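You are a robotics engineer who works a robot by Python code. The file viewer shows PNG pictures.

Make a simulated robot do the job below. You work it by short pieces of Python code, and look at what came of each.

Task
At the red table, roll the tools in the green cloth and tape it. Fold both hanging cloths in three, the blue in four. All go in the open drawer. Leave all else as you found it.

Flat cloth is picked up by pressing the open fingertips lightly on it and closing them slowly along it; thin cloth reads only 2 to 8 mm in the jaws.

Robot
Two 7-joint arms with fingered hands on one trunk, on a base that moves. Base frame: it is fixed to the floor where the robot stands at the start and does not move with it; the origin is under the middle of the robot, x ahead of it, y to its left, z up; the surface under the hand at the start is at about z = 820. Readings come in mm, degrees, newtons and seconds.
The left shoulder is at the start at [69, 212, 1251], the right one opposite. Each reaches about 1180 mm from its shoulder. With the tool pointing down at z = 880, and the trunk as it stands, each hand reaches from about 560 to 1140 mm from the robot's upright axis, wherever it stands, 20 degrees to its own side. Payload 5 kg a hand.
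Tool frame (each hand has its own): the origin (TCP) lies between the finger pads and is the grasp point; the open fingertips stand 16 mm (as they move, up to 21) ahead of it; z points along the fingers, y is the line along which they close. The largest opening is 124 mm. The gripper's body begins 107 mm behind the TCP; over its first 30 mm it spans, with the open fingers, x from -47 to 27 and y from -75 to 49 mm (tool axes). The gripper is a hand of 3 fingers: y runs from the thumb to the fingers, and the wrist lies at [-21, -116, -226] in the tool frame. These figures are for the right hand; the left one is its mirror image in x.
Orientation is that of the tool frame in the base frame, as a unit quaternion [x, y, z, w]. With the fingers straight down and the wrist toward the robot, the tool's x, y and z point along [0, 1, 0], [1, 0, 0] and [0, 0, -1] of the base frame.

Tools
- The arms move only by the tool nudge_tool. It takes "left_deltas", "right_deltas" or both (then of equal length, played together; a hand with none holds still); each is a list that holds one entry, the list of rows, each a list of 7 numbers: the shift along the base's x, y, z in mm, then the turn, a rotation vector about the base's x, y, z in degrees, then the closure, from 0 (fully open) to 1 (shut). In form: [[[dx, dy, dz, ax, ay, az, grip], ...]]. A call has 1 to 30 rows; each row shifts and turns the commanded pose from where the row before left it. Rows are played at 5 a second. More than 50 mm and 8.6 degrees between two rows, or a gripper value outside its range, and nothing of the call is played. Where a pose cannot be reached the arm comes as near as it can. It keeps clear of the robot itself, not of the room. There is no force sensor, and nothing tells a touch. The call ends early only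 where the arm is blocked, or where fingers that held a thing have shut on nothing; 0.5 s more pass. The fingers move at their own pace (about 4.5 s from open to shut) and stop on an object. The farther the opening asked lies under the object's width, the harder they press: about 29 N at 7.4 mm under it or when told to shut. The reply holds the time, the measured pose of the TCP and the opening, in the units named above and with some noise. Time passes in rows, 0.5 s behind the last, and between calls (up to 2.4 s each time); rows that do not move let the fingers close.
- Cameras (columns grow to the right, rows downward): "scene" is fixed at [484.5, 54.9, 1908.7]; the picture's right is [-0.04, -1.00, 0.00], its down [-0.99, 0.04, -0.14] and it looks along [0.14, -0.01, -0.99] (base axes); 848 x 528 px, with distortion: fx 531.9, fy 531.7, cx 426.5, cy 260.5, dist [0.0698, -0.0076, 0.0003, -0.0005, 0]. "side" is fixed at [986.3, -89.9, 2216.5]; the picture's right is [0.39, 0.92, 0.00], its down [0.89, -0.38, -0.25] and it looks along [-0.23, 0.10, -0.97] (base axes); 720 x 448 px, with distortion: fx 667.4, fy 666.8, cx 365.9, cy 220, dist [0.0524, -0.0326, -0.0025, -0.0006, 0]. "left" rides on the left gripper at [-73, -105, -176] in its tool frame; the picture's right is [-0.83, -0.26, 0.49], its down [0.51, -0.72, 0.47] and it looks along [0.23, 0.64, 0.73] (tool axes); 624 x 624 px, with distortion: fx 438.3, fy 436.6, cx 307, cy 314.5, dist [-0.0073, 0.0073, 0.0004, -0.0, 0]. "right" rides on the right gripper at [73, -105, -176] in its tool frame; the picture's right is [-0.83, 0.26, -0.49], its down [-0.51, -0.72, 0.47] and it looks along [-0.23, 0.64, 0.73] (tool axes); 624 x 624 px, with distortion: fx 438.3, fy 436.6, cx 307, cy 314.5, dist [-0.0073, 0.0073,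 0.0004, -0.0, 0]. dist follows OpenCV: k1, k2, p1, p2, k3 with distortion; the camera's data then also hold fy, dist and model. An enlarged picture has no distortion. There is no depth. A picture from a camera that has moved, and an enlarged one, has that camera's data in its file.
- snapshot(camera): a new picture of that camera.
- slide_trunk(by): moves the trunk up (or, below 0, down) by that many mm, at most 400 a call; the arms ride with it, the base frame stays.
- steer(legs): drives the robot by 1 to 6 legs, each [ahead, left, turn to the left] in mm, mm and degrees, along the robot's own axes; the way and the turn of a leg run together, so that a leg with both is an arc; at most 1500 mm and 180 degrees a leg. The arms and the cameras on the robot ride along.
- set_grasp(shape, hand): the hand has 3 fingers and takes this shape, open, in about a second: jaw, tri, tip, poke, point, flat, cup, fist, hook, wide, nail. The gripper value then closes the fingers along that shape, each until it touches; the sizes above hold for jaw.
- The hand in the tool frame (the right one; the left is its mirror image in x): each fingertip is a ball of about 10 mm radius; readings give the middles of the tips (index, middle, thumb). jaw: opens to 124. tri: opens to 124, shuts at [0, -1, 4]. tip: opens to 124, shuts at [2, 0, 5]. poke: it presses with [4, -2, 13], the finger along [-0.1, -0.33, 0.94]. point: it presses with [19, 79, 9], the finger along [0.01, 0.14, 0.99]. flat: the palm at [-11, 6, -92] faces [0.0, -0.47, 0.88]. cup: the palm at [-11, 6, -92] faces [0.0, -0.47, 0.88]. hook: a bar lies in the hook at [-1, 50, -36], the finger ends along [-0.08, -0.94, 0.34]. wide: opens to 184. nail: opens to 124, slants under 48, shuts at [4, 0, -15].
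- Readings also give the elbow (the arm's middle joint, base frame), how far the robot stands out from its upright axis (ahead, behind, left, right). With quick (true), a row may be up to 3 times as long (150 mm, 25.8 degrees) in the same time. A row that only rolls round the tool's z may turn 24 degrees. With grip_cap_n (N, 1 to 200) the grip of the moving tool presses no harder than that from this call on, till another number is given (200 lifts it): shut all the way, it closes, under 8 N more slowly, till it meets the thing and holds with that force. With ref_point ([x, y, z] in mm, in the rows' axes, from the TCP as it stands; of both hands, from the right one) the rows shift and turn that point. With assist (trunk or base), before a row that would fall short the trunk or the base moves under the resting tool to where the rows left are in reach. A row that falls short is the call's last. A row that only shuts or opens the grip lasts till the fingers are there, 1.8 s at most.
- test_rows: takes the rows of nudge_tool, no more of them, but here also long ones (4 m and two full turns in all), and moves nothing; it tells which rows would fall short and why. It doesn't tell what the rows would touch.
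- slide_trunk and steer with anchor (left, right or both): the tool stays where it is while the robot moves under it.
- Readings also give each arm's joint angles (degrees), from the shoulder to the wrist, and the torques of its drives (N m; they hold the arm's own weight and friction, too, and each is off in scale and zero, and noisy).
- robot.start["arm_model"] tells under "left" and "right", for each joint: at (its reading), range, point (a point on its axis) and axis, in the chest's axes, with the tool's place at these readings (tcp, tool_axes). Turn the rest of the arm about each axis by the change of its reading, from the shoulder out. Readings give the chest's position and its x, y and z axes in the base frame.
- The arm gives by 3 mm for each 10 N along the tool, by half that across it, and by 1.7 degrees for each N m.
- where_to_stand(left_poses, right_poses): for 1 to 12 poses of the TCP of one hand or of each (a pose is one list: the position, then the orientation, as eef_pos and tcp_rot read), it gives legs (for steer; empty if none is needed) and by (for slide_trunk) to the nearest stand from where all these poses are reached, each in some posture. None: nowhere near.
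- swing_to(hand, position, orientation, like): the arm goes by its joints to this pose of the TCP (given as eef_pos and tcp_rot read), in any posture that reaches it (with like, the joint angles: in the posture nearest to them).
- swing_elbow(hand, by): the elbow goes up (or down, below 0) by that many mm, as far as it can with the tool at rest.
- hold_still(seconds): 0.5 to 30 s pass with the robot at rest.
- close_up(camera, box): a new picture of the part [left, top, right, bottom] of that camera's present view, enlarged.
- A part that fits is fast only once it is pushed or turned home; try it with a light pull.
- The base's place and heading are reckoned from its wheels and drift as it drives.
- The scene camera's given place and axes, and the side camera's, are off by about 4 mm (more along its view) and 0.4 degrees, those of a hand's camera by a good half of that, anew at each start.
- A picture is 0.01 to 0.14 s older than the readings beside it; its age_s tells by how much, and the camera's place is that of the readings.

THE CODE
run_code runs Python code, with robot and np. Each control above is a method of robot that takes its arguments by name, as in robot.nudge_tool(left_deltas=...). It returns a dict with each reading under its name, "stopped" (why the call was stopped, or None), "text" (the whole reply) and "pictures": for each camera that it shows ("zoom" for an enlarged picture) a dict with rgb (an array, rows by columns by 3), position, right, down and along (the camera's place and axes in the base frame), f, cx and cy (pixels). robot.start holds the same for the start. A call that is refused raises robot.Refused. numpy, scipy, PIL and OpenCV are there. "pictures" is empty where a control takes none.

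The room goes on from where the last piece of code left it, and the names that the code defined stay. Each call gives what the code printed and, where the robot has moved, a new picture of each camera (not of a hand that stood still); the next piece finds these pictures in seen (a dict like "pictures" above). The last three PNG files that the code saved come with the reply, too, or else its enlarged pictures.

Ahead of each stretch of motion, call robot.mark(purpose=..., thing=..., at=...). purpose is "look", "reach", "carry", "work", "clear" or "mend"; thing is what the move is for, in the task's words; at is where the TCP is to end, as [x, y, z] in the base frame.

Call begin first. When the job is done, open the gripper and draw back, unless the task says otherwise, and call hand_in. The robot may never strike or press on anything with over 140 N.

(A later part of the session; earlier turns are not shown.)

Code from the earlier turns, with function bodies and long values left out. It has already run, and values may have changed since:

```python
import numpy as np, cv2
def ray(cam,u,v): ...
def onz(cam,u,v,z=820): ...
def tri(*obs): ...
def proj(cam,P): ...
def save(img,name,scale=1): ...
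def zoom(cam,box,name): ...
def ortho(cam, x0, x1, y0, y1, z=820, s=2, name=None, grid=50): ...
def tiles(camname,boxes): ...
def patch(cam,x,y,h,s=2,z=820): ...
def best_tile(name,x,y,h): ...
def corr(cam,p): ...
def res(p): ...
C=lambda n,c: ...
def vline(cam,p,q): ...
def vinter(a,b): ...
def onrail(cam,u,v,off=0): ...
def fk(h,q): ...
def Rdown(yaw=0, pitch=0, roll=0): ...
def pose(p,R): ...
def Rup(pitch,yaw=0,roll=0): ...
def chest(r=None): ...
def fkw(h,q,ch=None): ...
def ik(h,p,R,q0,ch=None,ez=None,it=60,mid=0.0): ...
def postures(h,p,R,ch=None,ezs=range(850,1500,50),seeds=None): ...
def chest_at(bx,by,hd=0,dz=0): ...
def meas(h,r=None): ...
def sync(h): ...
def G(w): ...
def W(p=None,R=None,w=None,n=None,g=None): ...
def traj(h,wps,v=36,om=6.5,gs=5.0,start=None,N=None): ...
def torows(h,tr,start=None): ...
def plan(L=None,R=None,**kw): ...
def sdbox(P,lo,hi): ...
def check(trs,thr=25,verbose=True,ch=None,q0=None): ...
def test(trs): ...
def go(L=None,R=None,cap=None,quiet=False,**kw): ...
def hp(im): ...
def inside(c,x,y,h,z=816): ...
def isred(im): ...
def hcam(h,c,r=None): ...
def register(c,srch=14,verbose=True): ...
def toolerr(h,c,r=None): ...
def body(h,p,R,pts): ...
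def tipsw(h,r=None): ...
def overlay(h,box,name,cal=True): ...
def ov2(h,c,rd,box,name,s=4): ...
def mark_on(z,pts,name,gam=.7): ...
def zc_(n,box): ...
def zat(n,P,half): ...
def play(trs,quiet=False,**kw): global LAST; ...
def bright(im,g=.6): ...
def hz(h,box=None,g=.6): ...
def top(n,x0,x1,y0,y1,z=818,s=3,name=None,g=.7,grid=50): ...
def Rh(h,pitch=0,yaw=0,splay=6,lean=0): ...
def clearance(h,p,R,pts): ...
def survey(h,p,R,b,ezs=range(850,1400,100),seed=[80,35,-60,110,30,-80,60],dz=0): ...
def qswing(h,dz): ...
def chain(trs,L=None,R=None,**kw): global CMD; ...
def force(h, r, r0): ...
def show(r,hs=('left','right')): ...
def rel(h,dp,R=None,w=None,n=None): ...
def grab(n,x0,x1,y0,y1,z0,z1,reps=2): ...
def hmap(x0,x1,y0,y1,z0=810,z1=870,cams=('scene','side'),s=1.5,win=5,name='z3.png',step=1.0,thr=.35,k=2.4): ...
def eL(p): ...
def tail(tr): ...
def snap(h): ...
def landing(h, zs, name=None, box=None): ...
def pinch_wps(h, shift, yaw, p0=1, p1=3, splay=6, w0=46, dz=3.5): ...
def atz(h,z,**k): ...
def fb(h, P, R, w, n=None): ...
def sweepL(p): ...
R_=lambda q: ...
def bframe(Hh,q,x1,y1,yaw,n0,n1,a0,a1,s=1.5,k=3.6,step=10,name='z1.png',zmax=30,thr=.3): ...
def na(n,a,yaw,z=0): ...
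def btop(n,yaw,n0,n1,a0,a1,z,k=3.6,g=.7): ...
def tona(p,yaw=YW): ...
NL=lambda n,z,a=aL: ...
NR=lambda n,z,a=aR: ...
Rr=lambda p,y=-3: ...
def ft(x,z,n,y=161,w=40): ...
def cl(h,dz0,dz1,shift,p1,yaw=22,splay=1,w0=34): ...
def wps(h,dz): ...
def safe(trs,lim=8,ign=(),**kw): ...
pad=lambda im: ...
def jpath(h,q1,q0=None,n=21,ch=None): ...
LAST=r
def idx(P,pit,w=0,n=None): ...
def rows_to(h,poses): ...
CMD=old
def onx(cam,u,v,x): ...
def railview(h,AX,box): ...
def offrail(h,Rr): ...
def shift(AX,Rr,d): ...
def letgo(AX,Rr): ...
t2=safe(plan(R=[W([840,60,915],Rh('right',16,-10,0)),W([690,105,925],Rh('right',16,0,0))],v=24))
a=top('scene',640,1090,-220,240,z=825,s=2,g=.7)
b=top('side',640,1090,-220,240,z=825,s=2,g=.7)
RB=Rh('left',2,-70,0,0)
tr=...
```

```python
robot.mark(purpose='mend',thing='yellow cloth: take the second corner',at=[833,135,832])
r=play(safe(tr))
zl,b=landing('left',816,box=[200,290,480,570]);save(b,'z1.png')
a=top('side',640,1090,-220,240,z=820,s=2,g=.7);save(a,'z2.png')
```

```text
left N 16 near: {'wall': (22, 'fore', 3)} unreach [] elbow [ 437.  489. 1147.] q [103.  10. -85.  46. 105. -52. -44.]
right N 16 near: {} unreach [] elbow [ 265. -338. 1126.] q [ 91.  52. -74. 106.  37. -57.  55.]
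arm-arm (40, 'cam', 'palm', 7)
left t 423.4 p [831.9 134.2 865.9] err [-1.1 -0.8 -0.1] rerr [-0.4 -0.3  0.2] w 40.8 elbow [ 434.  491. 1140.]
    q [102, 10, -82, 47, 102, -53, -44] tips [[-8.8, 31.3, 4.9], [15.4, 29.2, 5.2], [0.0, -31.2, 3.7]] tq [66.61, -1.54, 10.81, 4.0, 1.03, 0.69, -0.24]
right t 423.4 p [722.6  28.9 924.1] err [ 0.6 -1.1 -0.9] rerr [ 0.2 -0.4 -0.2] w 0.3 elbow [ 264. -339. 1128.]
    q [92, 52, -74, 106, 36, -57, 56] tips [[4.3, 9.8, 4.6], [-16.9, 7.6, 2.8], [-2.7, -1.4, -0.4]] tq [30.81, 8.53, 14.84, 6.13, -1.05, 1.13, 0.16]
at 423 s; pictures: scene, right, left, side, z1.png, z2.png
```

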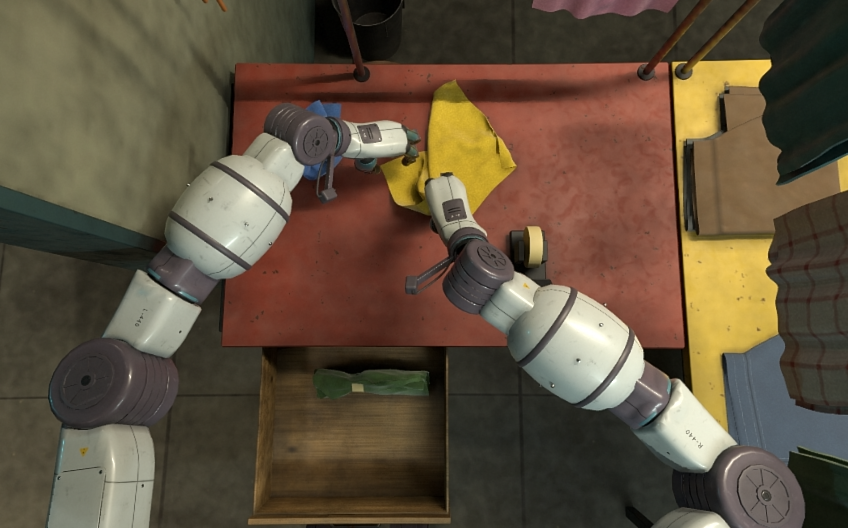

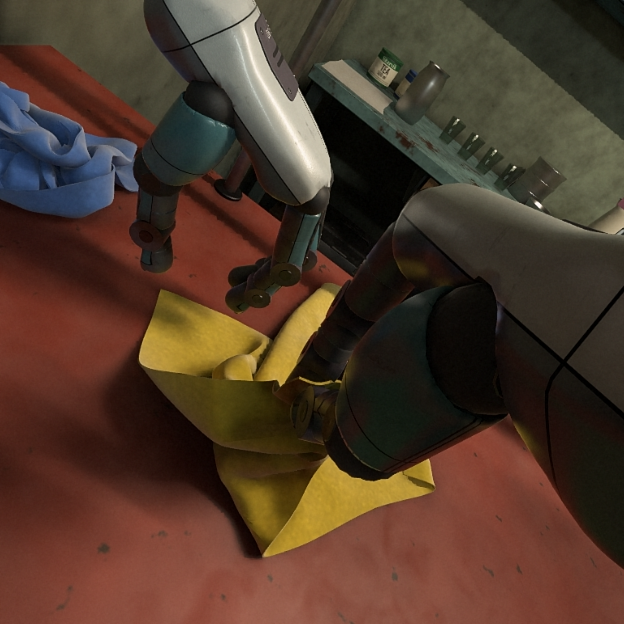

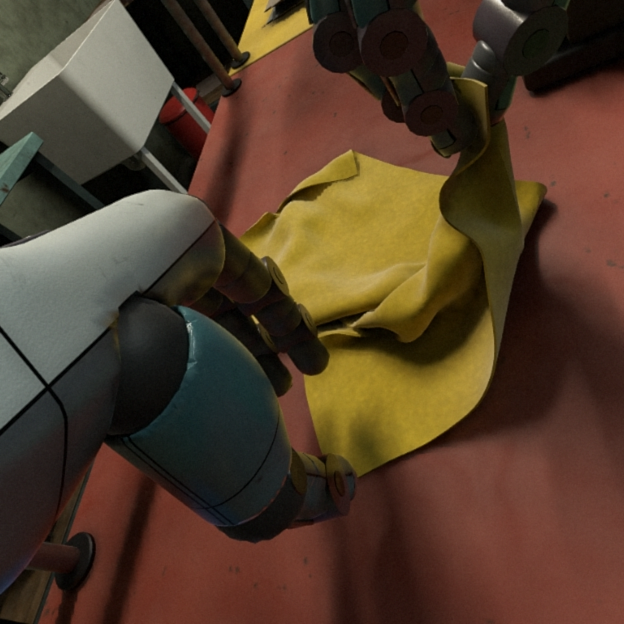

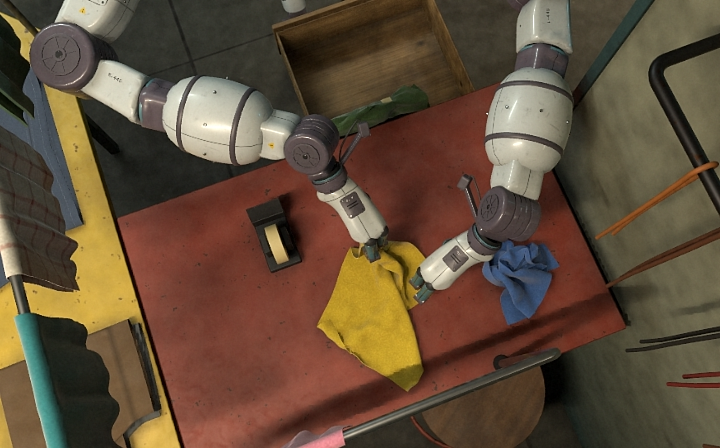

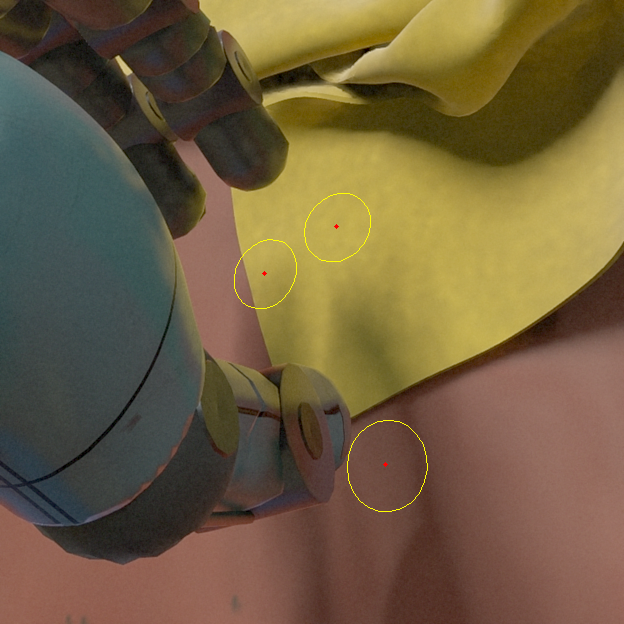

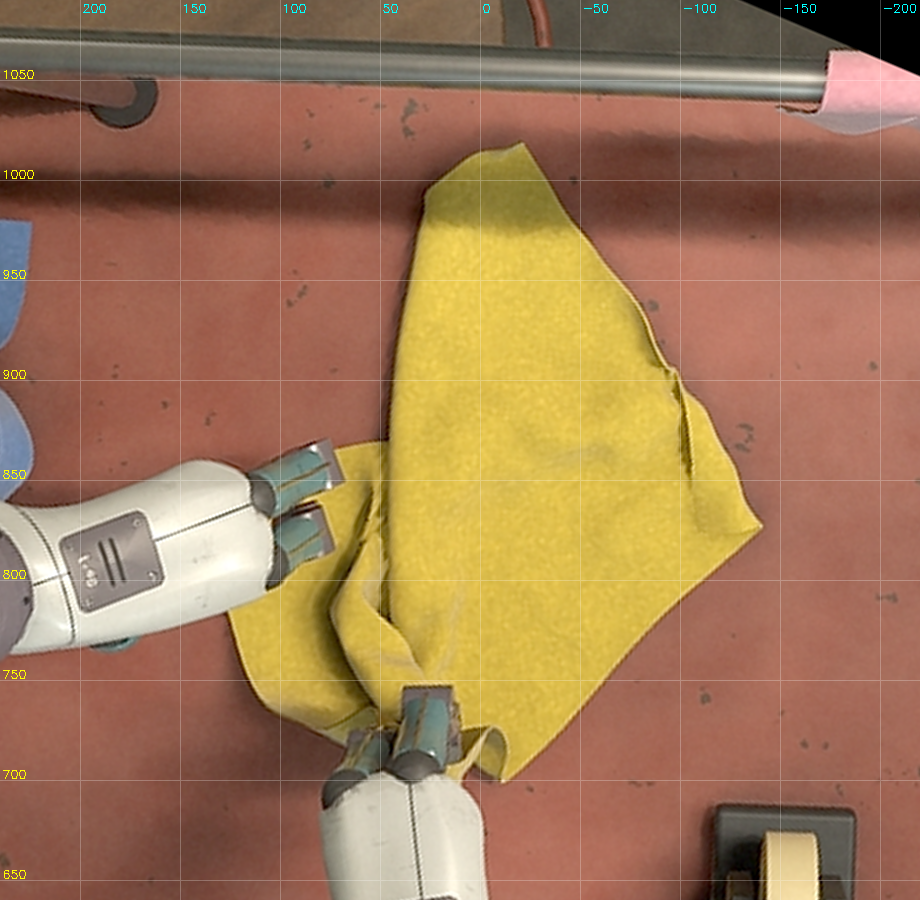

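```python
u=na(1,0,-70);P=np.array([832,135,832.])+u*6
r=play(safe(plan(L=[W(P+[0,0,10],RB,42,n=2.5),W(P+[0,0,-1.5],RB,42,n=3)])))
c=CMD['left'][0]
r=play(safe(plan(L=[W(c+u*7+[0,0,-1.5],Rh('left',3,-70,0),20,n=6),W(c+u*12+[0,0,-3],Rh('left',4,-70,0),0,n=6),W(None,n=2)])))
zl,a=hz('left',[240,310,440,510])
r=play(safe(plan(L=[rel('left',[-4,0,40],n=4)])))
zl,b=hz('left',[220,290,500,570]);save(np.hstack([a,b]),'z1.png')
```

```text
left N 6 near: {} unreach [] elbow [ 432.  469. 1124.] q [100.   8. -82.  42. 103. -52. -47.]
arm-arm (89, 'palm', 'fing', 1)
left t 424.9 p [833.  129.2 833.4] err [-1.1 -0.2  2.9] rerr [-0.3 -0.3  0.3] w 40.8 elbow [ 433.  474. 1126.]
    q [100, 8, -83, 43, 104, -51, -46] tips [[-8.8, 31.3, 4.9], [15.4, 29.2, 5.2], [0.0, -31.2, 3.7]] tq [58.12, -2.19, 8.42, 3.25, 0.71, 0.43, -0.38]
left N 14 near: {} unreach [] elbow [ 431.  459. 1120.] q [100.   6. -82.  40. 105. -51. -50.]
arm-arm (90, 'palm', 'fing', 8)
left t 428.1 p [836.9 117.7 829.2] err [-1.3 -0.4  1.7] rerr [-0.1 -0.   0.2] w 6.0 elbow [ 431.  463. 1119.]
    q [100, 7, -82, 41, 104, -50, -49] tips [[-8.4, 10.1, 3.7], [15.5, 6.3, 1.2], [-0.3, -0.6, -1.1]] tq [61.45, -2.58, 8.76, 4.18, 1.0, 0.47, -0.3]
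left N 4 near: {} unreach [] elbow [ 435.  480. 1139.] q [102.   9. -82.  45. 104. -52. -45.]
arm-arm (79, 'palm', 'fing', 3)
left t 429.4 p [833.2 118.2 866.3] err [-1.   0.1 -1.2] rerr [0.  0.  0.3] w 1.8 elbow [ 436.  483. 1140.]
    q [102, 9, -83, 46, 104, -51, -44] tips [[-8.9, 9.7, 3.7], [14.7, 5.0, 1.9], [-0.1, -0.5, 0.1]] tq [66.9, -1.55, 10.88, 3.81, 1.2, 0.61, -0.3]
at 429 s; pictures: scene, left, side, z1.png
```

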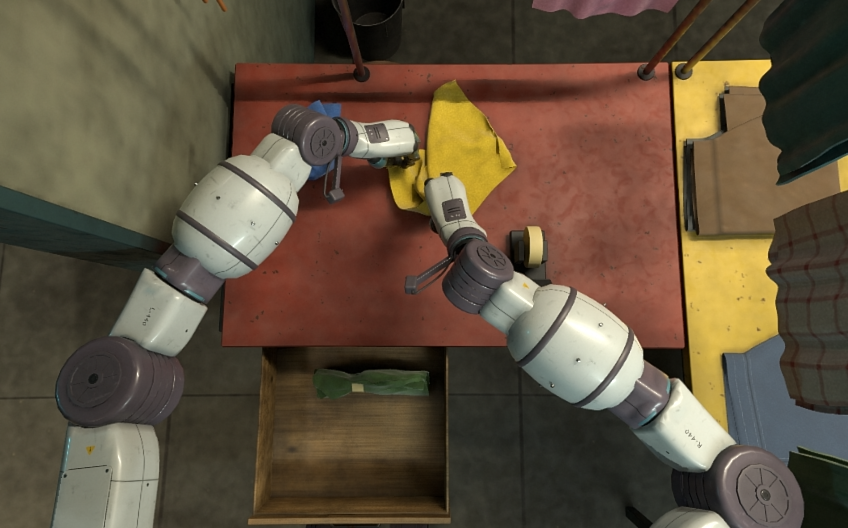

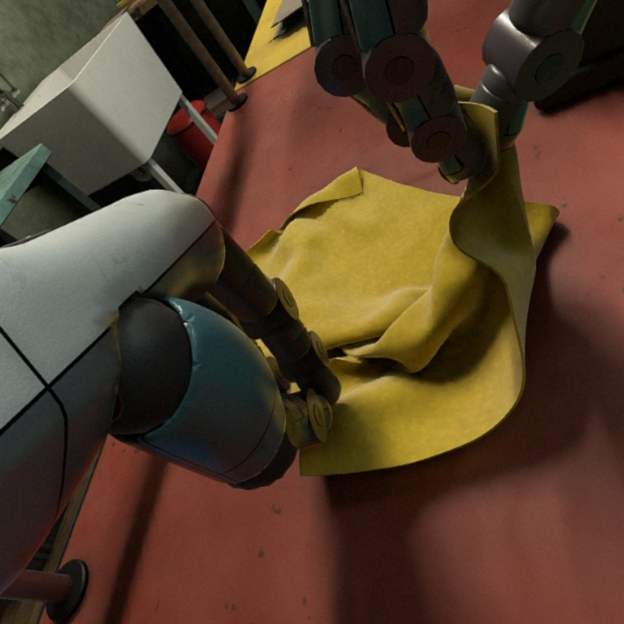

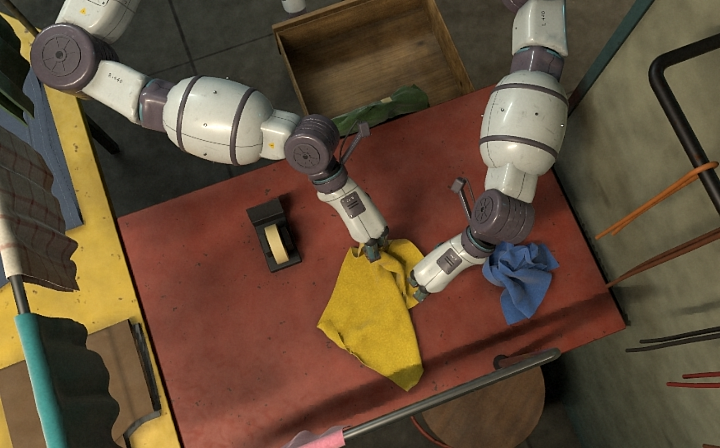

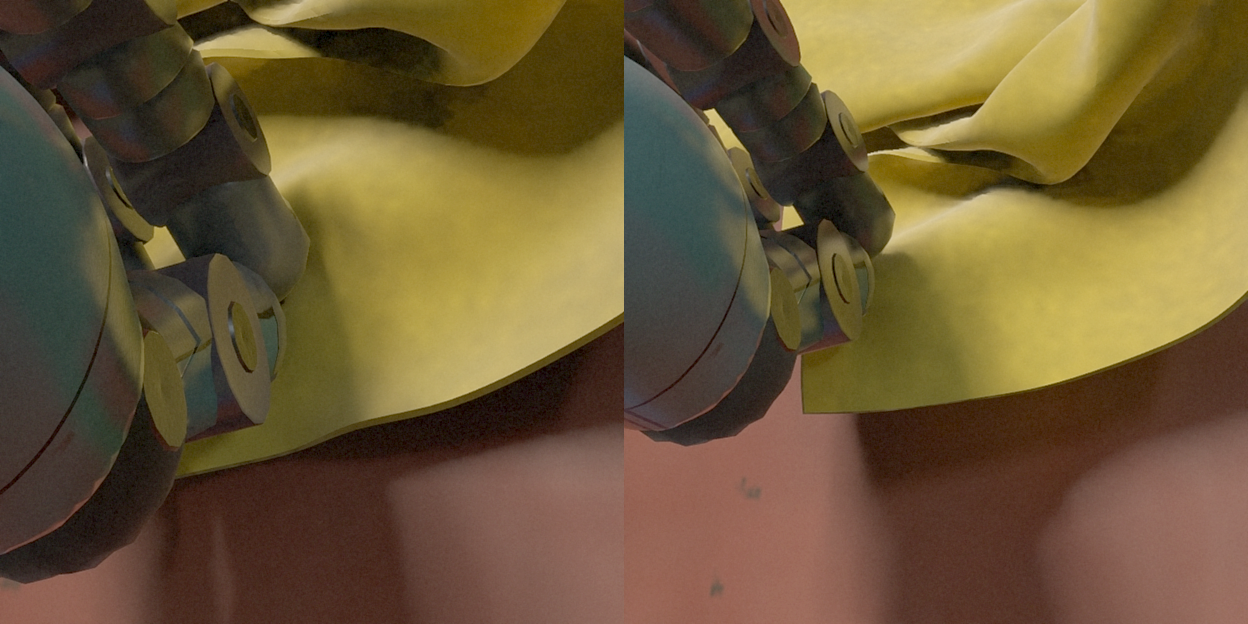

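```python
z,a=hz('right',[110,220,330,440]);save(a,'z1.png')
```

```text
at 431 s; pictures: z1.png
```

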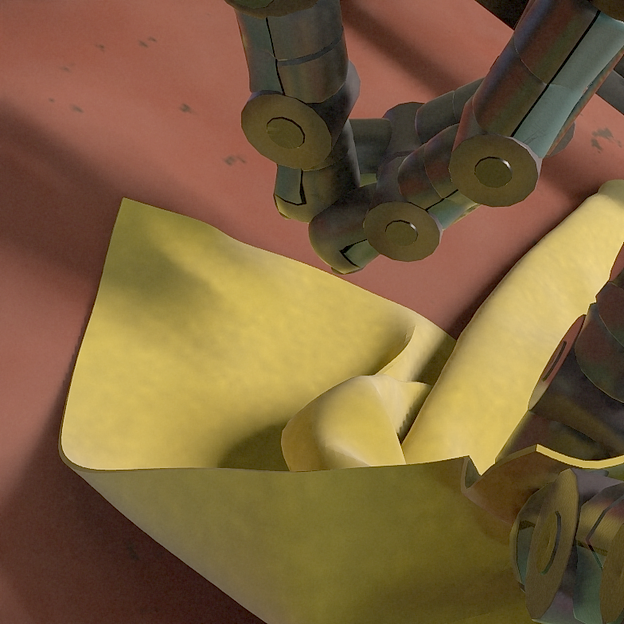

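```python
zl,b=hz('left',[220,290,500,570])
for u_ in[(180,413),(330,404),(480,363),(178,355)]:print(onz(zl,*u_,816).round(1))
print(tipsw('left').round(1))
```

```text
[868.8 130.8 816. ]
[826.  131.5 816. ]
[788.9 125.1 816. ]
[871.  115.3 816. ]
[[828.3 105.8 863.3]
 [848.8 118.5 864.7]
 [832.9 118.6 866.2]]
at 431 s; pictures: 850_zoom.png
```

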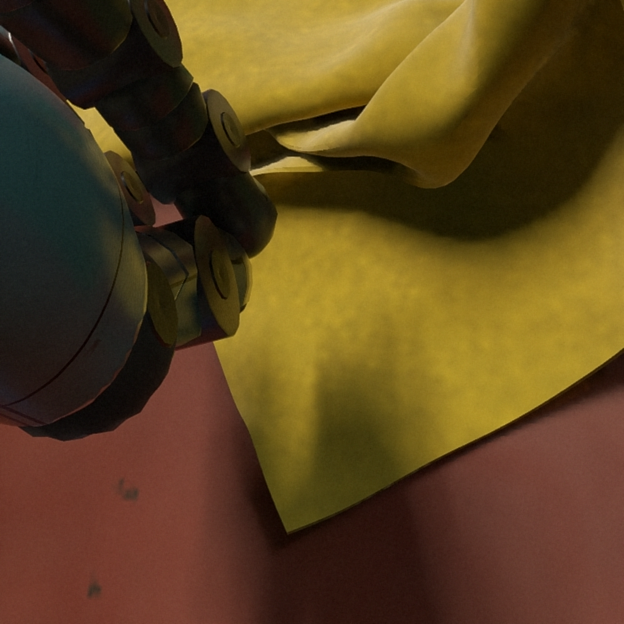

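```python
for u_ in[(287,533),(390,486),(520,418),(215,345),(255,175),(440,185)]:print(onz(zl,*u_,816).round(1))
```

```text
[836.8 159.8 816. ]
[811.5 150.5 816. ]
[781.3 137.7 816. ]
[859.5 113.7 816. ]
[849.7  64.4 816. ]
[795.1  78.5 816. ]
at 431 s; pictures: none, as the robot has not moved
```

```python
u=na(1,0,-68);RB=Rh('left',2.5,-68,0);P=np.array([829.6,119,832.])
r=play(safe(plan(L=[W(P+[0,0,30],RB,30,n=5),W(P+[0,0,10],RB,38,n=2.5),W(P,RB,38,n=3)])),grip_cap_n=12)
zl,a=hz('left',[240,330,440,530])
c=CMD['left'][0]
r=play(safe(plan(L=[W(c+u*3+[0,0,-.5],Rh('left',3,-68,0),20,n=6),W(c+u*6+[0,0,-2],Rh('left',5,-68,0),0,n=7),W(None,n=3)])))
zl,b=hz('left',[240,330,440,530]);save(np.hstack([a,b]),'z1.png')
z,a=hz('right',[110,240,290,420]);save(a,'z2.png')
```

```text
left N 11 near: {} unreach [] elbow [ 433.  477. 1127.] q [101.   9. -85.  45. 103. -49. -42.]
arm-arm (75, 'palm', 'fing', 4)
left t 433.8 p [828.8 118.5 833.5] err [-0.8 -0.5  1.5] rerr [-0.2 -0.1 -0.1] w 37.2 elbow [ 433.  477. 1125.]
    q [100, 8, -84, 45, 102, -50, -42] tips [[-9.3, 27.5, 5.1], [14.8, 29.3, 4.8], [-0.5, -29.9, 3.1]] tq [61.97, -2.54, 9.08, 3.14, 0.87, 0.48, -0.28]
left N 16 near: {} unreach [] elbow [ 430.  478. 1117.] q [ 99.   9. -82.  45. 103. -48. -44.]
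arm-arm (81, 'palm', 'fing', 4)
left t 437.5 p [830.9 113.  830.5] err [-0.9 -0.4  0.5] rerr [ 0.1  0.  -0.2] w 9.1 elbow [ 430.  478. 1117.]
    q [99, 9, -82, 45, 103, -48, -44] tips [[-8.0, 10.8, 4.4], [14.5, 10.9, 3.5], [-0.3, -7.0, 0.7]] tq [63.18, -1.47, 9.5, 4.03, 0.8, 0.56, -0.36]
at 437 s; pictures: scene, left, side, z1.png, z2.png
```

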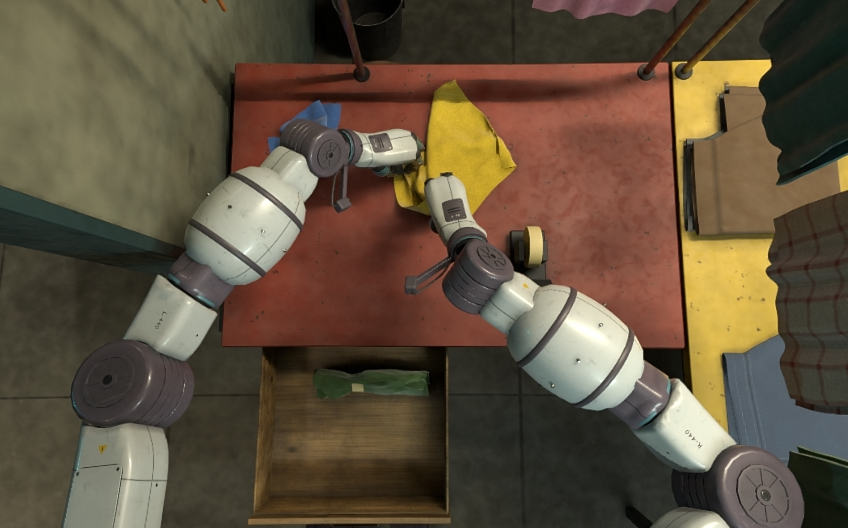

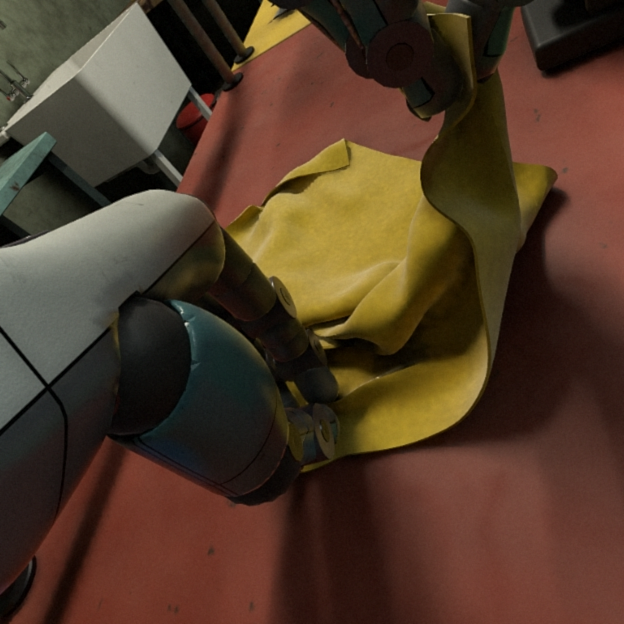

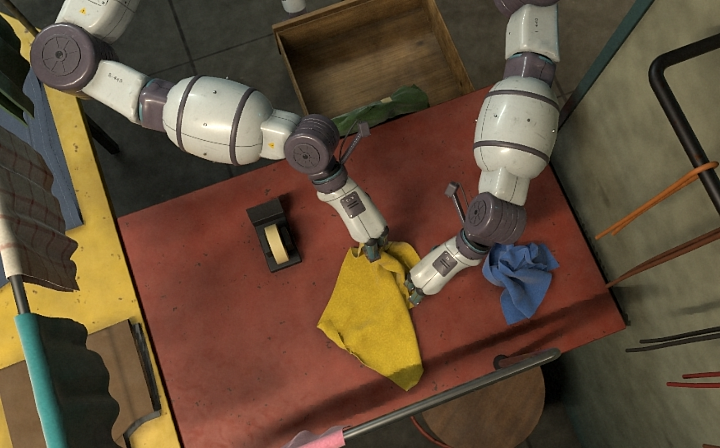

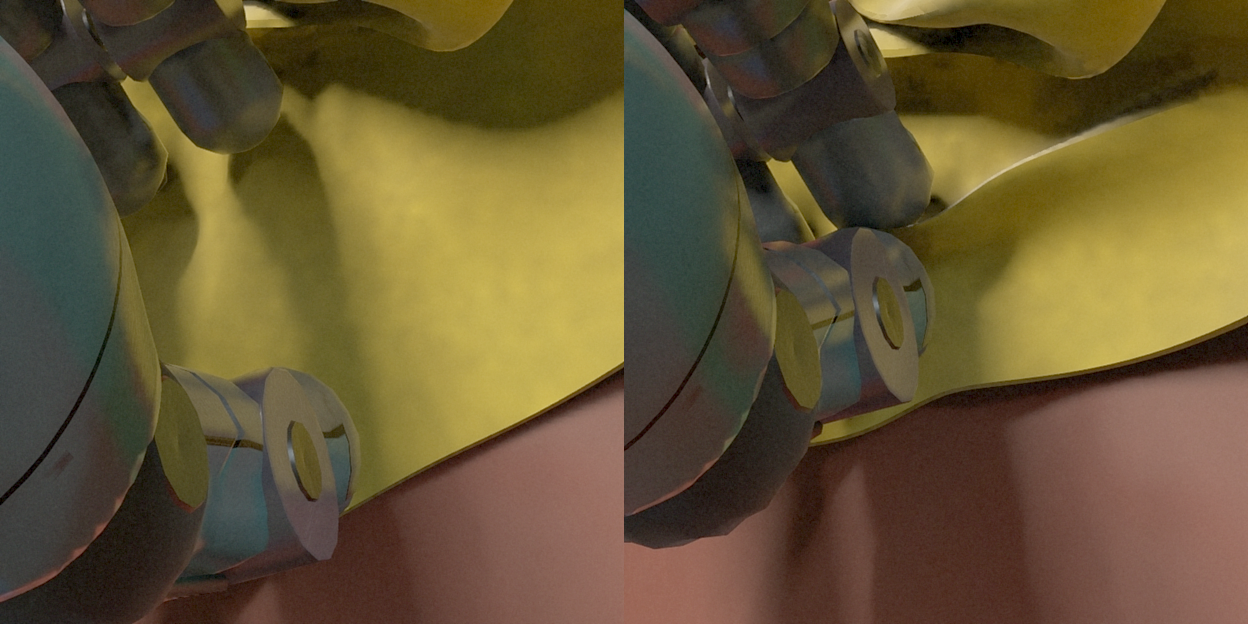

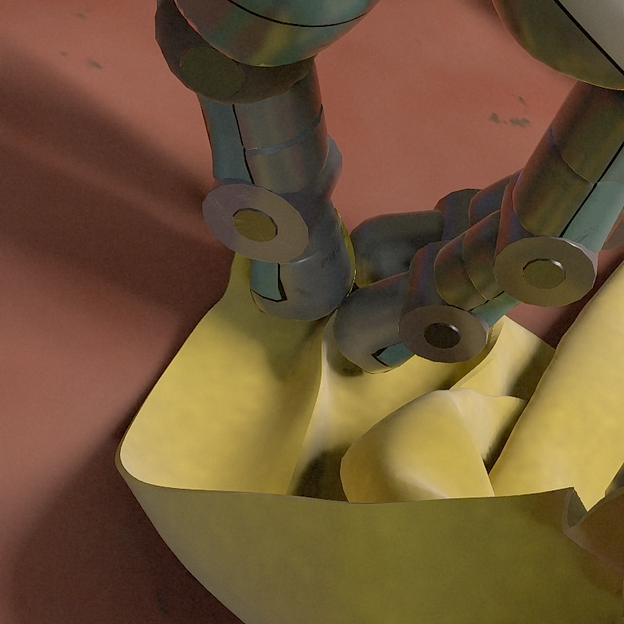

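```python
r=play(safe(plan(L=[rel('left',[-3,3,45],n=6),W(None,n=3)])))
zl,b=hz('left',[220,290,500,570]);z,a=hz('right',[110,200,330,420]);save(np.hstack([b,a]),'z1.png')
```

```text
left N 9 near: {} unreach [] elbow [ 434.  497. 1139.] q [102.  11. -83.  50. 102. -49. -40.]
arm-arm (74, 'palm', 'fing', 4)
left t 439.4 p [828.2 116.8 874.5] err [-0.6  0.4 -0.5] rerr [-0.  -0.1 -0.1] w 8.8 elbow [ 434.  499. 1142.]
    q [102, 11, -84, 50, 103, -49, -40] tips [[-8.0, 10.8, 4.4], [14.5, 10.0, 3.3], [-0.3, -7.0, 0.7]] tq [65.51, -1.62, 11.25, 3.49, 1.11, 0.71, -0.31]
at 439 s; pictures: scene, left, side, z1.png
```

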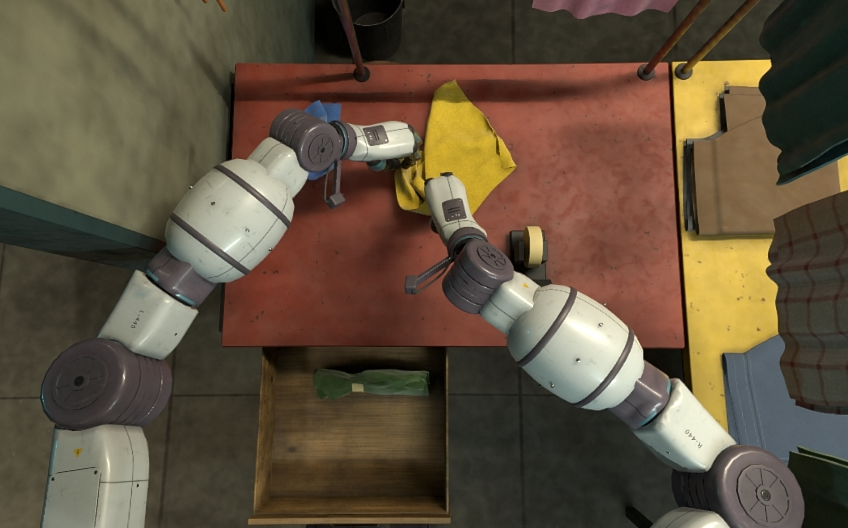

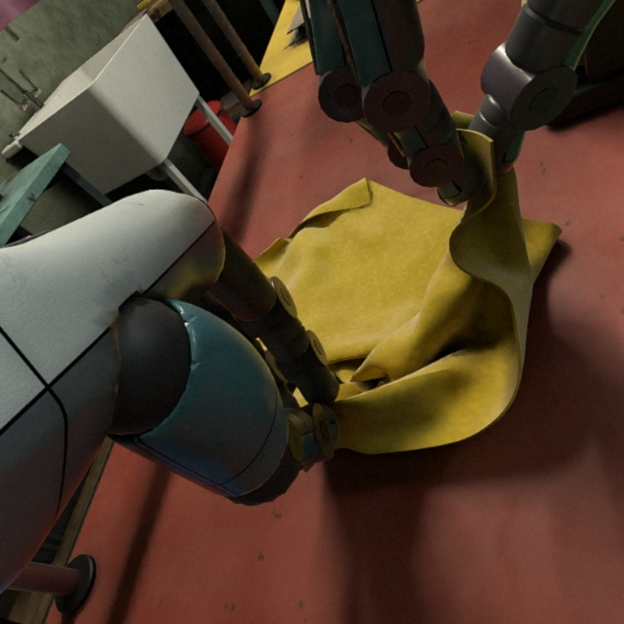

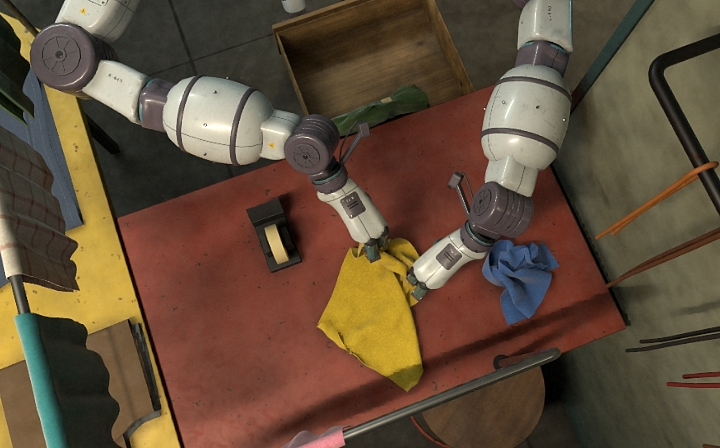

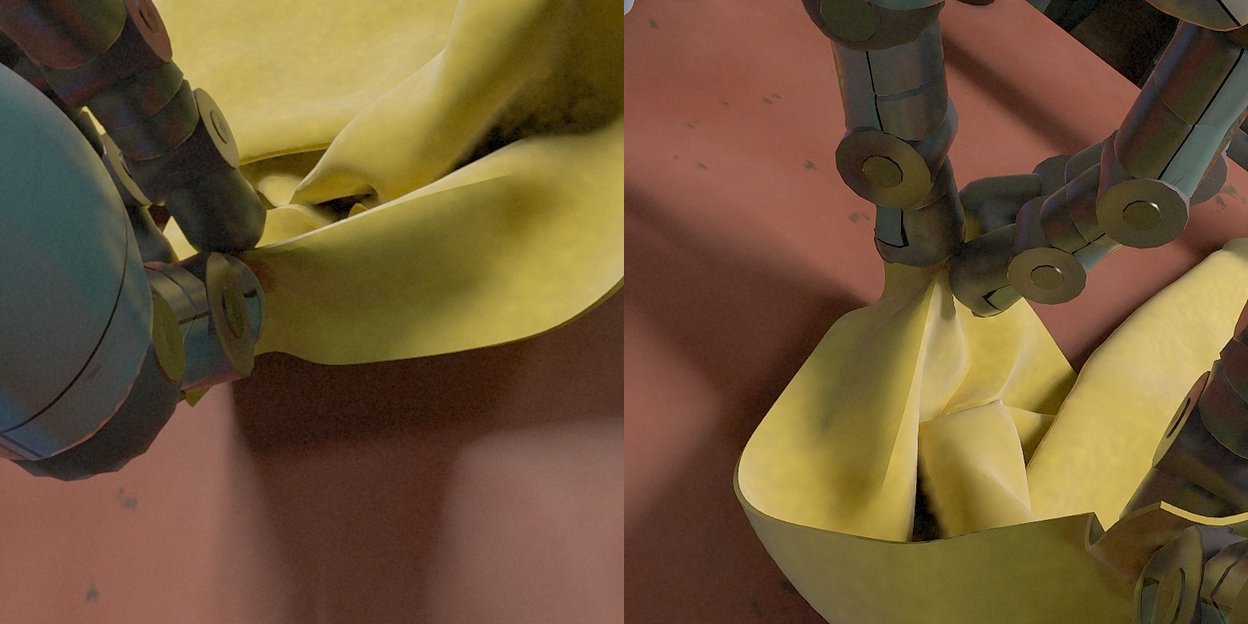

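```python
def HP(x,z,pit,yl=207,yr=-2,sp=4,n=None,dzl=0):
    return W([x,yl,z+dzl],Rh('left',pit,0,sp),n=n),W([x,yr,z],Rh('right',pit,0,sp),n=n)
for pit in(0,-10,10):
    L=[W([830,135,940],Rh('left',8,-48,0),n=4),W([800,185,1040],Rh('left',10,-12,2),n=6),W([760,205,1150],Rh('left',pit,0,4),n=4)]
    R_=[W([745,0,965],Rh('right',10,6,0),n=4),W([775,-5,1045],Rh('right',10,2,2),n=6),W([760,-2,1150],Rh('right',pit,0,4),n=4)]
    for x,z,n in[(700,1240,4),(630,1235,3),(640,1180,3),(860,960,8),(745,850,5)]:
        a,b=HP(x,z,pit if x!=745 else 30,n=n);L.append(a);R_.append(b)
    print(pit);check(plan(L=L,R=R_),thr=35)
```

```text
0
left N 37 near: {'wall': (23, 'fore', 6)} unreach [] elbow [ 406.  624. 1161.] q [ 106.   26. -109.   99.    3.  -68.  103.]
right N 37 near: {'sidecloth': (28, 'fore', 23), 'tape': (34, 'fore', 36)} unreach [] elbow [ 224. -340. 1060.] q [ 77.  52. -71. 104.  -1. -47.  76.]
arm-arm (36, 'cam', 'cam', 13)
-10
left N 48 near: {'wall': (21, 'fore', 8)} unreach [] elbow [ 407.  622. 1166.] q [ 107.   26. -110.   99.    4.  -68.  104.]
right N 48 near: {'tape': (34, 'fore', 47)} unreach [] elbow [ 225. -341. 1062.] q [ 78.  53. -72. 104.  -1. -47.  76.]
arm-arm (36, 'cam', 'cam', 17)
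10
left N 37 near: {'wall': (23, 'fore', 5)} unreach [] elbow [ 402.  627. 1152.] q [ 105.   27. -108.   99.    3.  -68.  102.]
right N 37 near: {'sidecloth': (10, 'fore', 23), 'tape': (33, 'fore', 35)} unreach [] elbow [ 223. -340. 1057.] q [ 77.  52. -71. 104.  -1. -47.  75.]
arm-arm (36, 'cam', 'cam', 13)
at 439 s; pictures: none, as the robot has not moved
```

```python
pit=-2
L=[W([830,135,940],Rh('left',8,-48,0),n=4),W([805,182,1040],Rh('left',8,-12,2),n=6),W([775,203,1150],Rh('left',pit,0,4),n=4),W([710,207,1245],Rh('left',pit,0,4),n=5)]
R_=[W([745,5,965],Rh('right',10,6,0),n=4),W([778,-4,1045],Rh('right',8,2,2),n=6),W([775,-2,1150],Rh('right',pit,0,4),n=4),W([710,-2,1245],Rh('right',pit,0,4),n=5)]
robot.mark(purpose='work',thing='yellow cloth: let it hang flat and lay it out',at=[710,-2,1245])
r=play(safe(plan(L=L,R=R_)))
zl,b=hz('left',[230,230,624,624]);z,a=hz('right',[0,230,394,624]);save(np.hstack([b,a]),'z1.png')
```

```text
left N 19 near: {} unreach [] elbow [ 389.  618. 1407.] q [137.  26. -92.  90.  78. -80.  62.]
right N 19 near: {} unreach [] elbow [ 318. -310. 1283.] q [119.  47. -66.  95.  71. -89.  40.]
arm-arm (34, 'cam', 'cam', 12)
left t 443.7 p [ 708.   205.6 1245. ] err [-2.  -1.4 -0. ] rerr [-0.2 -0.3  0. ] w 8.6 elbow [ 392.  619. 1399.]
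    q [136, 26, -90, 90, 77, -81, 62] tips [[-8.0, 10.8, 4.4], [14.5, 10.0, 3.3], [-1.0, -8.0, 1.0]] tq [55.87, 3.77, 13.21, -6.83, -1.06, -0.42, -0.62]
right t 443.7 p [ 7.1000e+02 -7.0000e-01  1.2455e+03] err [0.  1.3 0.5] rerr [ 0.3 -0.2 -0.1] w 0.5 elbow [ 319. -310. 1281.]
    q [119, 47, -66, 95, 70, -89, 40] tips [[4.7, 11.3, 5.0], [-15.4, 7.5, 2.7], [-2.4, -2.2, -0.7]] tq [34.4, 3.39, 14.07, -2.29, -1.74, 0.02, -0.33]
at 444 s; pictures: scene, right, left, side, z1.png
```

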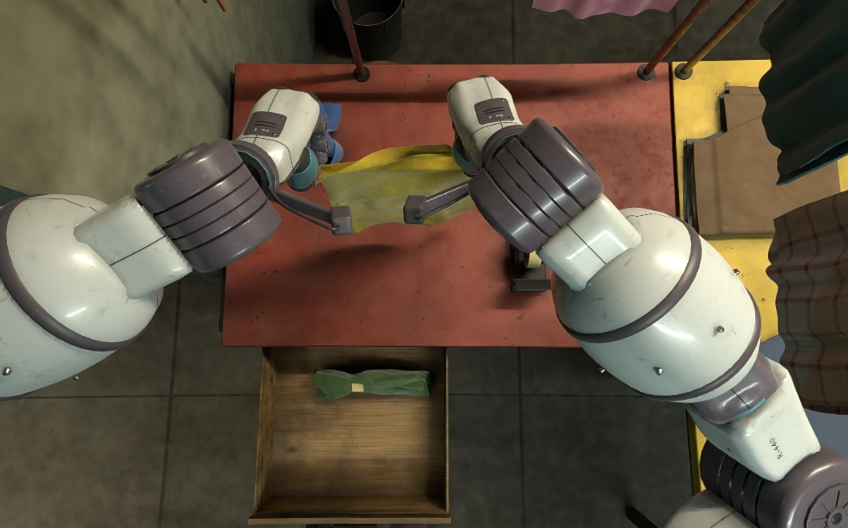

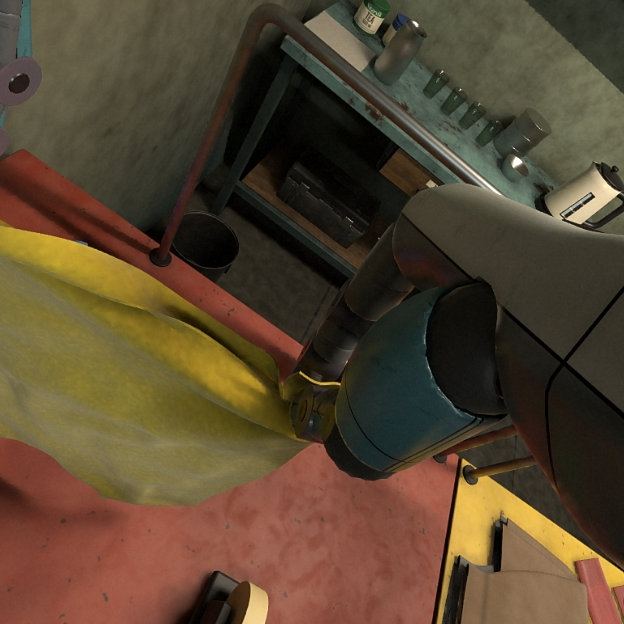

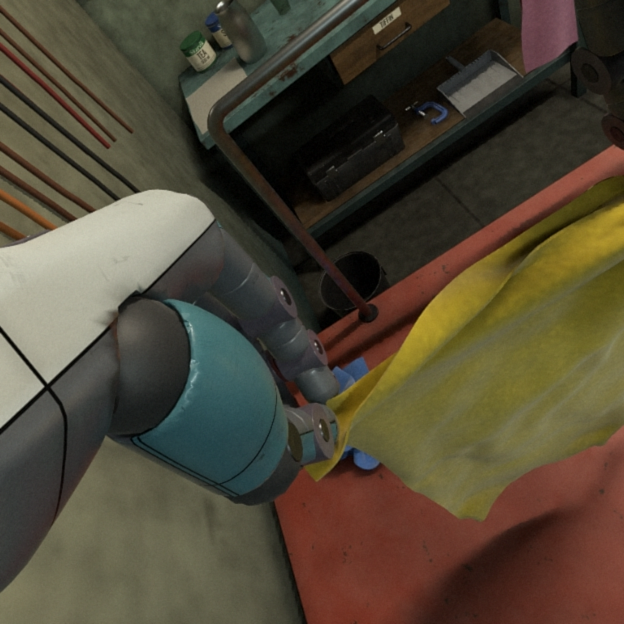

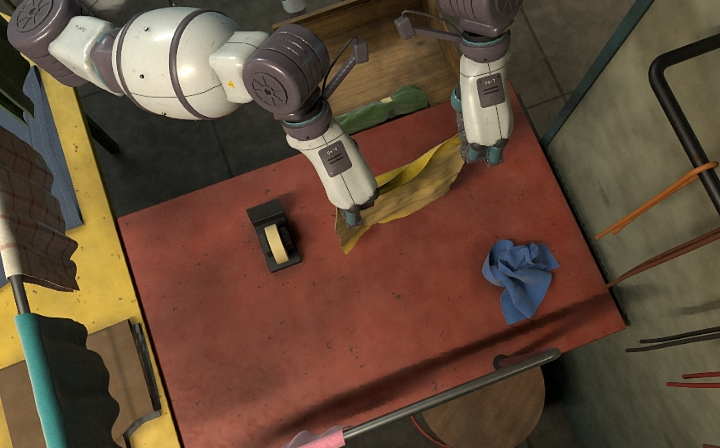

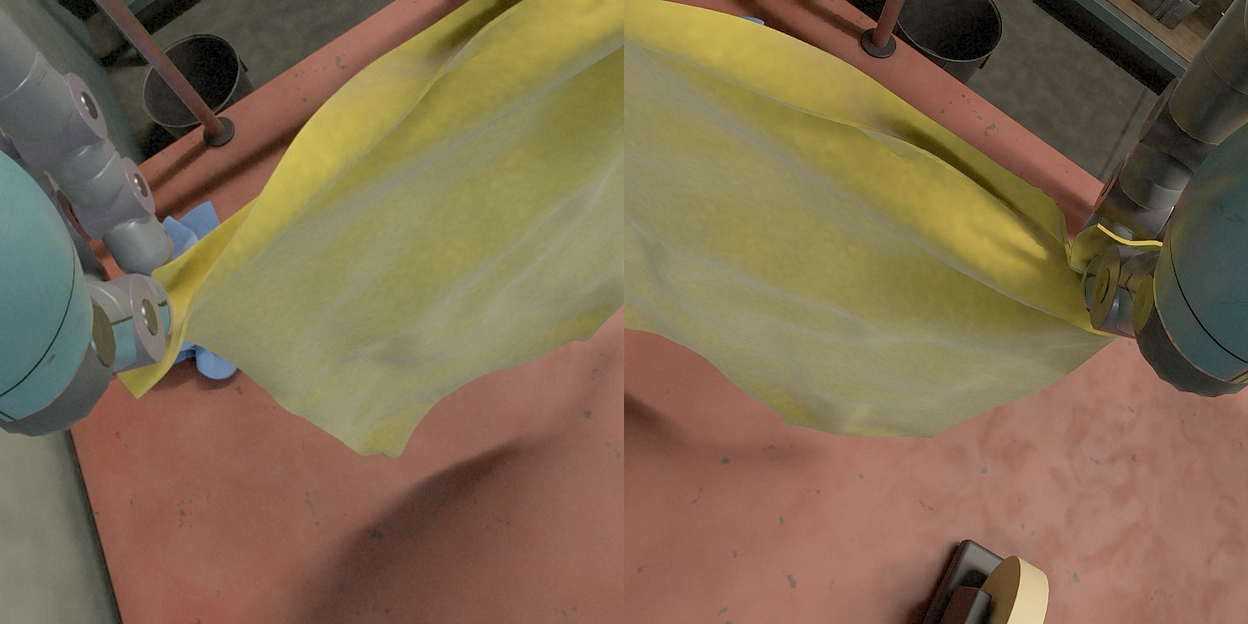

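```python
zc=zc_('scene',[290,120,490,244]);save(bright(zc['rgb'],.7),'z2.png')
zs=zc_('side',[310,120,510,264]);save(bright(zs['rgb'],.7),'z3.png')
zl,b=hz('left',[230,230,624,624]);zr,a=hz('right',[0,230,394,624]);save(np.hstack([b,a]),'z1.png')
```

```text
at 447 s; pictures: z2.png, z3.png, z1.png
```

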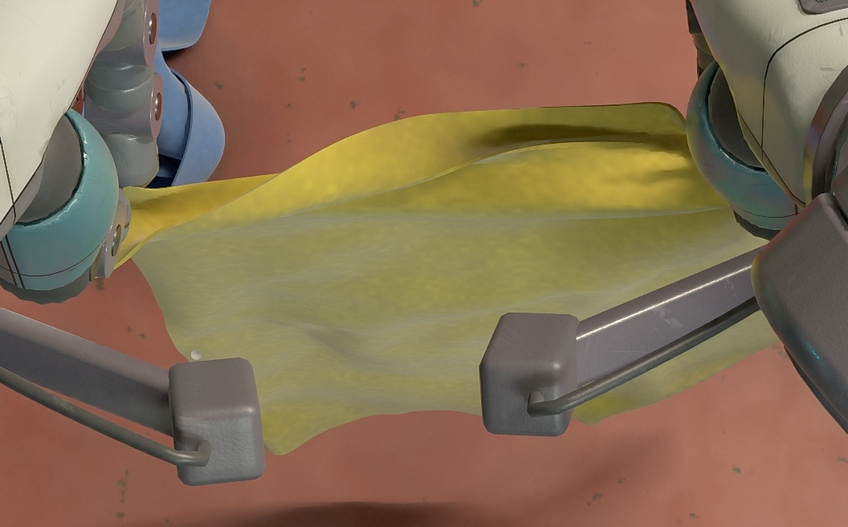

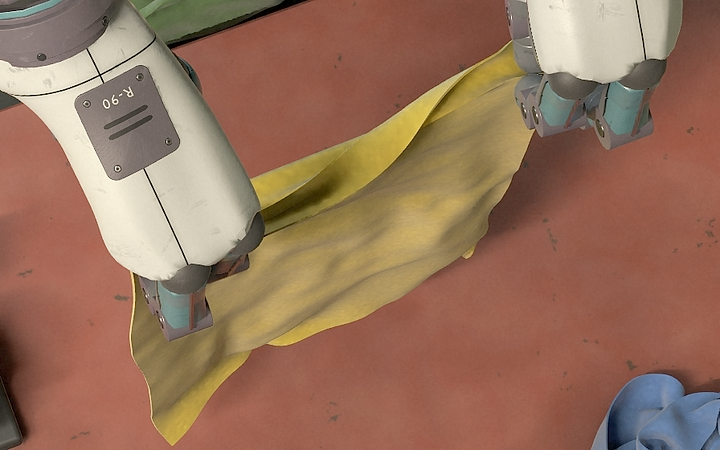

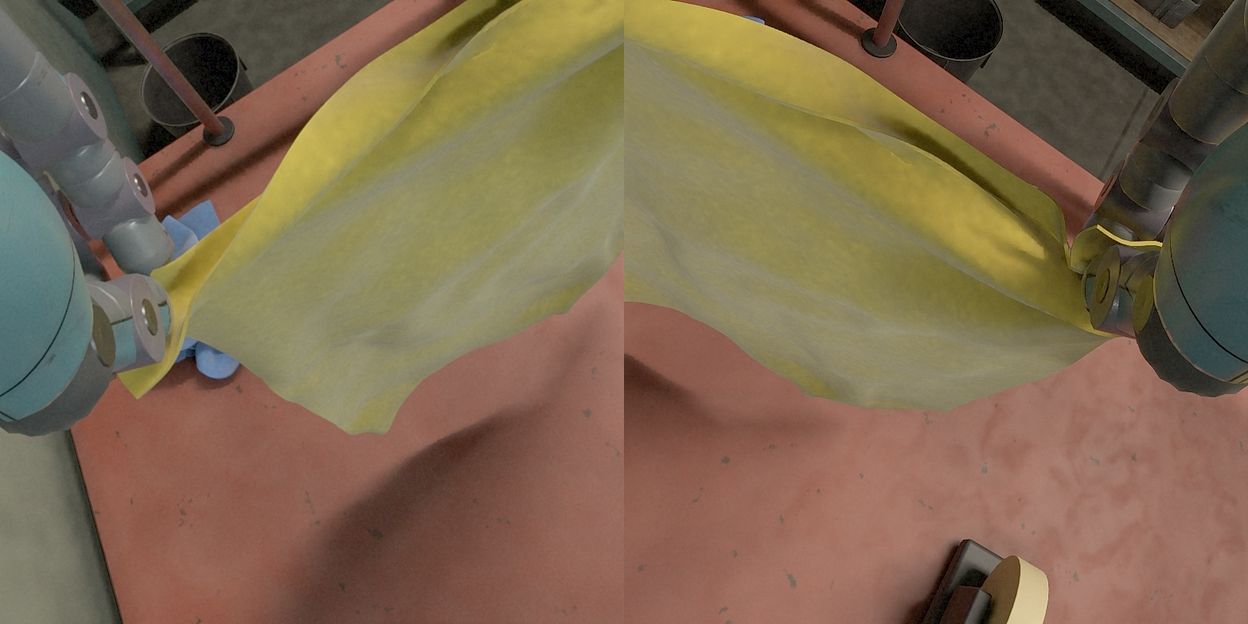

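```python
print(tri((zc,280,455),(zl,388,432)),tri((zc,280,455),(zs,468,258)))
L=[];R_=[]
for x,z,n in[(640,1232,3.5),(590,1212,3),(612,1178,3),(670,1140,3),(780,1035,5),(880,938,6)]:
    a,b=HP(x,z,-3,yl=211,yr=-3,n=n);L.append(a);R_.append(b)
robot.mark(purpose='work',thing='yellow cloth: lay it out for the first fold',at=[880,-3,938])
tr=safe(plan(L=L,R=R_))
```

```text
(array([759.5, 226.8, 584.1]), [2.1, 2.1]) (array([699.1, 196.5, 874.8]), [6.0, 6.0])
left N 24 near: {} unreach [] elbow [ 443.  524. 1230.] q [114.  14. -98.  59.  67. -58.  50.]
right N 24 near: {'sidecloth': (18, 'fore', 6)} unreach [] elbow [ 376. -219. 1158.] q [102.  34. -74.  65.  60. -62.  29.]
arm-arm (39, 'cam', 'cam', 0)
at 447 s; pictures: none, as the robot has not moved
```

```python
r=play(tr)
a=top('scene',560,940,-70,290,z=818,s=2.4,g=.7);b=top('side',560,940,-70,290,z=818,s=2.4,g=.7);save(np.hstack([a,b]),'z1.png')
```

```text
left t 452.8 p [878.8 209.7 937.8] err [-1.2 -1.3 -0.2] rerr [ 0.4 -0.1 -0.1] w 2.3 elbow [ 443.  523. 1231.]
    q [114, 14, -98, 59, 67, -58, 50] tips [[-9.3, 12.6, 5.3], [15.1, 6.7, 3.1], [-2.1, -7.3, 1.9]] tq [67.33, 3.3, 11.86, -2.31, -0.58, 0.4, -0.43]
right t 452.8 p [881.7  -2.8 938.2] err [1.7 0.2 0.2] rerr [ 0.1 -0.1  0.1] w 0.5 elbow [ 377. -219. 1160.]
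    q [102, 34, -74, 65, 60, -62, 29] tips [[4.7, 11.3, 5.0], [-15.4, 7.5, 2.7], [-2.4, -2.2, -0.7]] tq [40.91, 7.05, 13.25, 4.22, -1.01, 0.96, 0.02]
at 453 s; pictures: scene, right, left, side, z1.png
```

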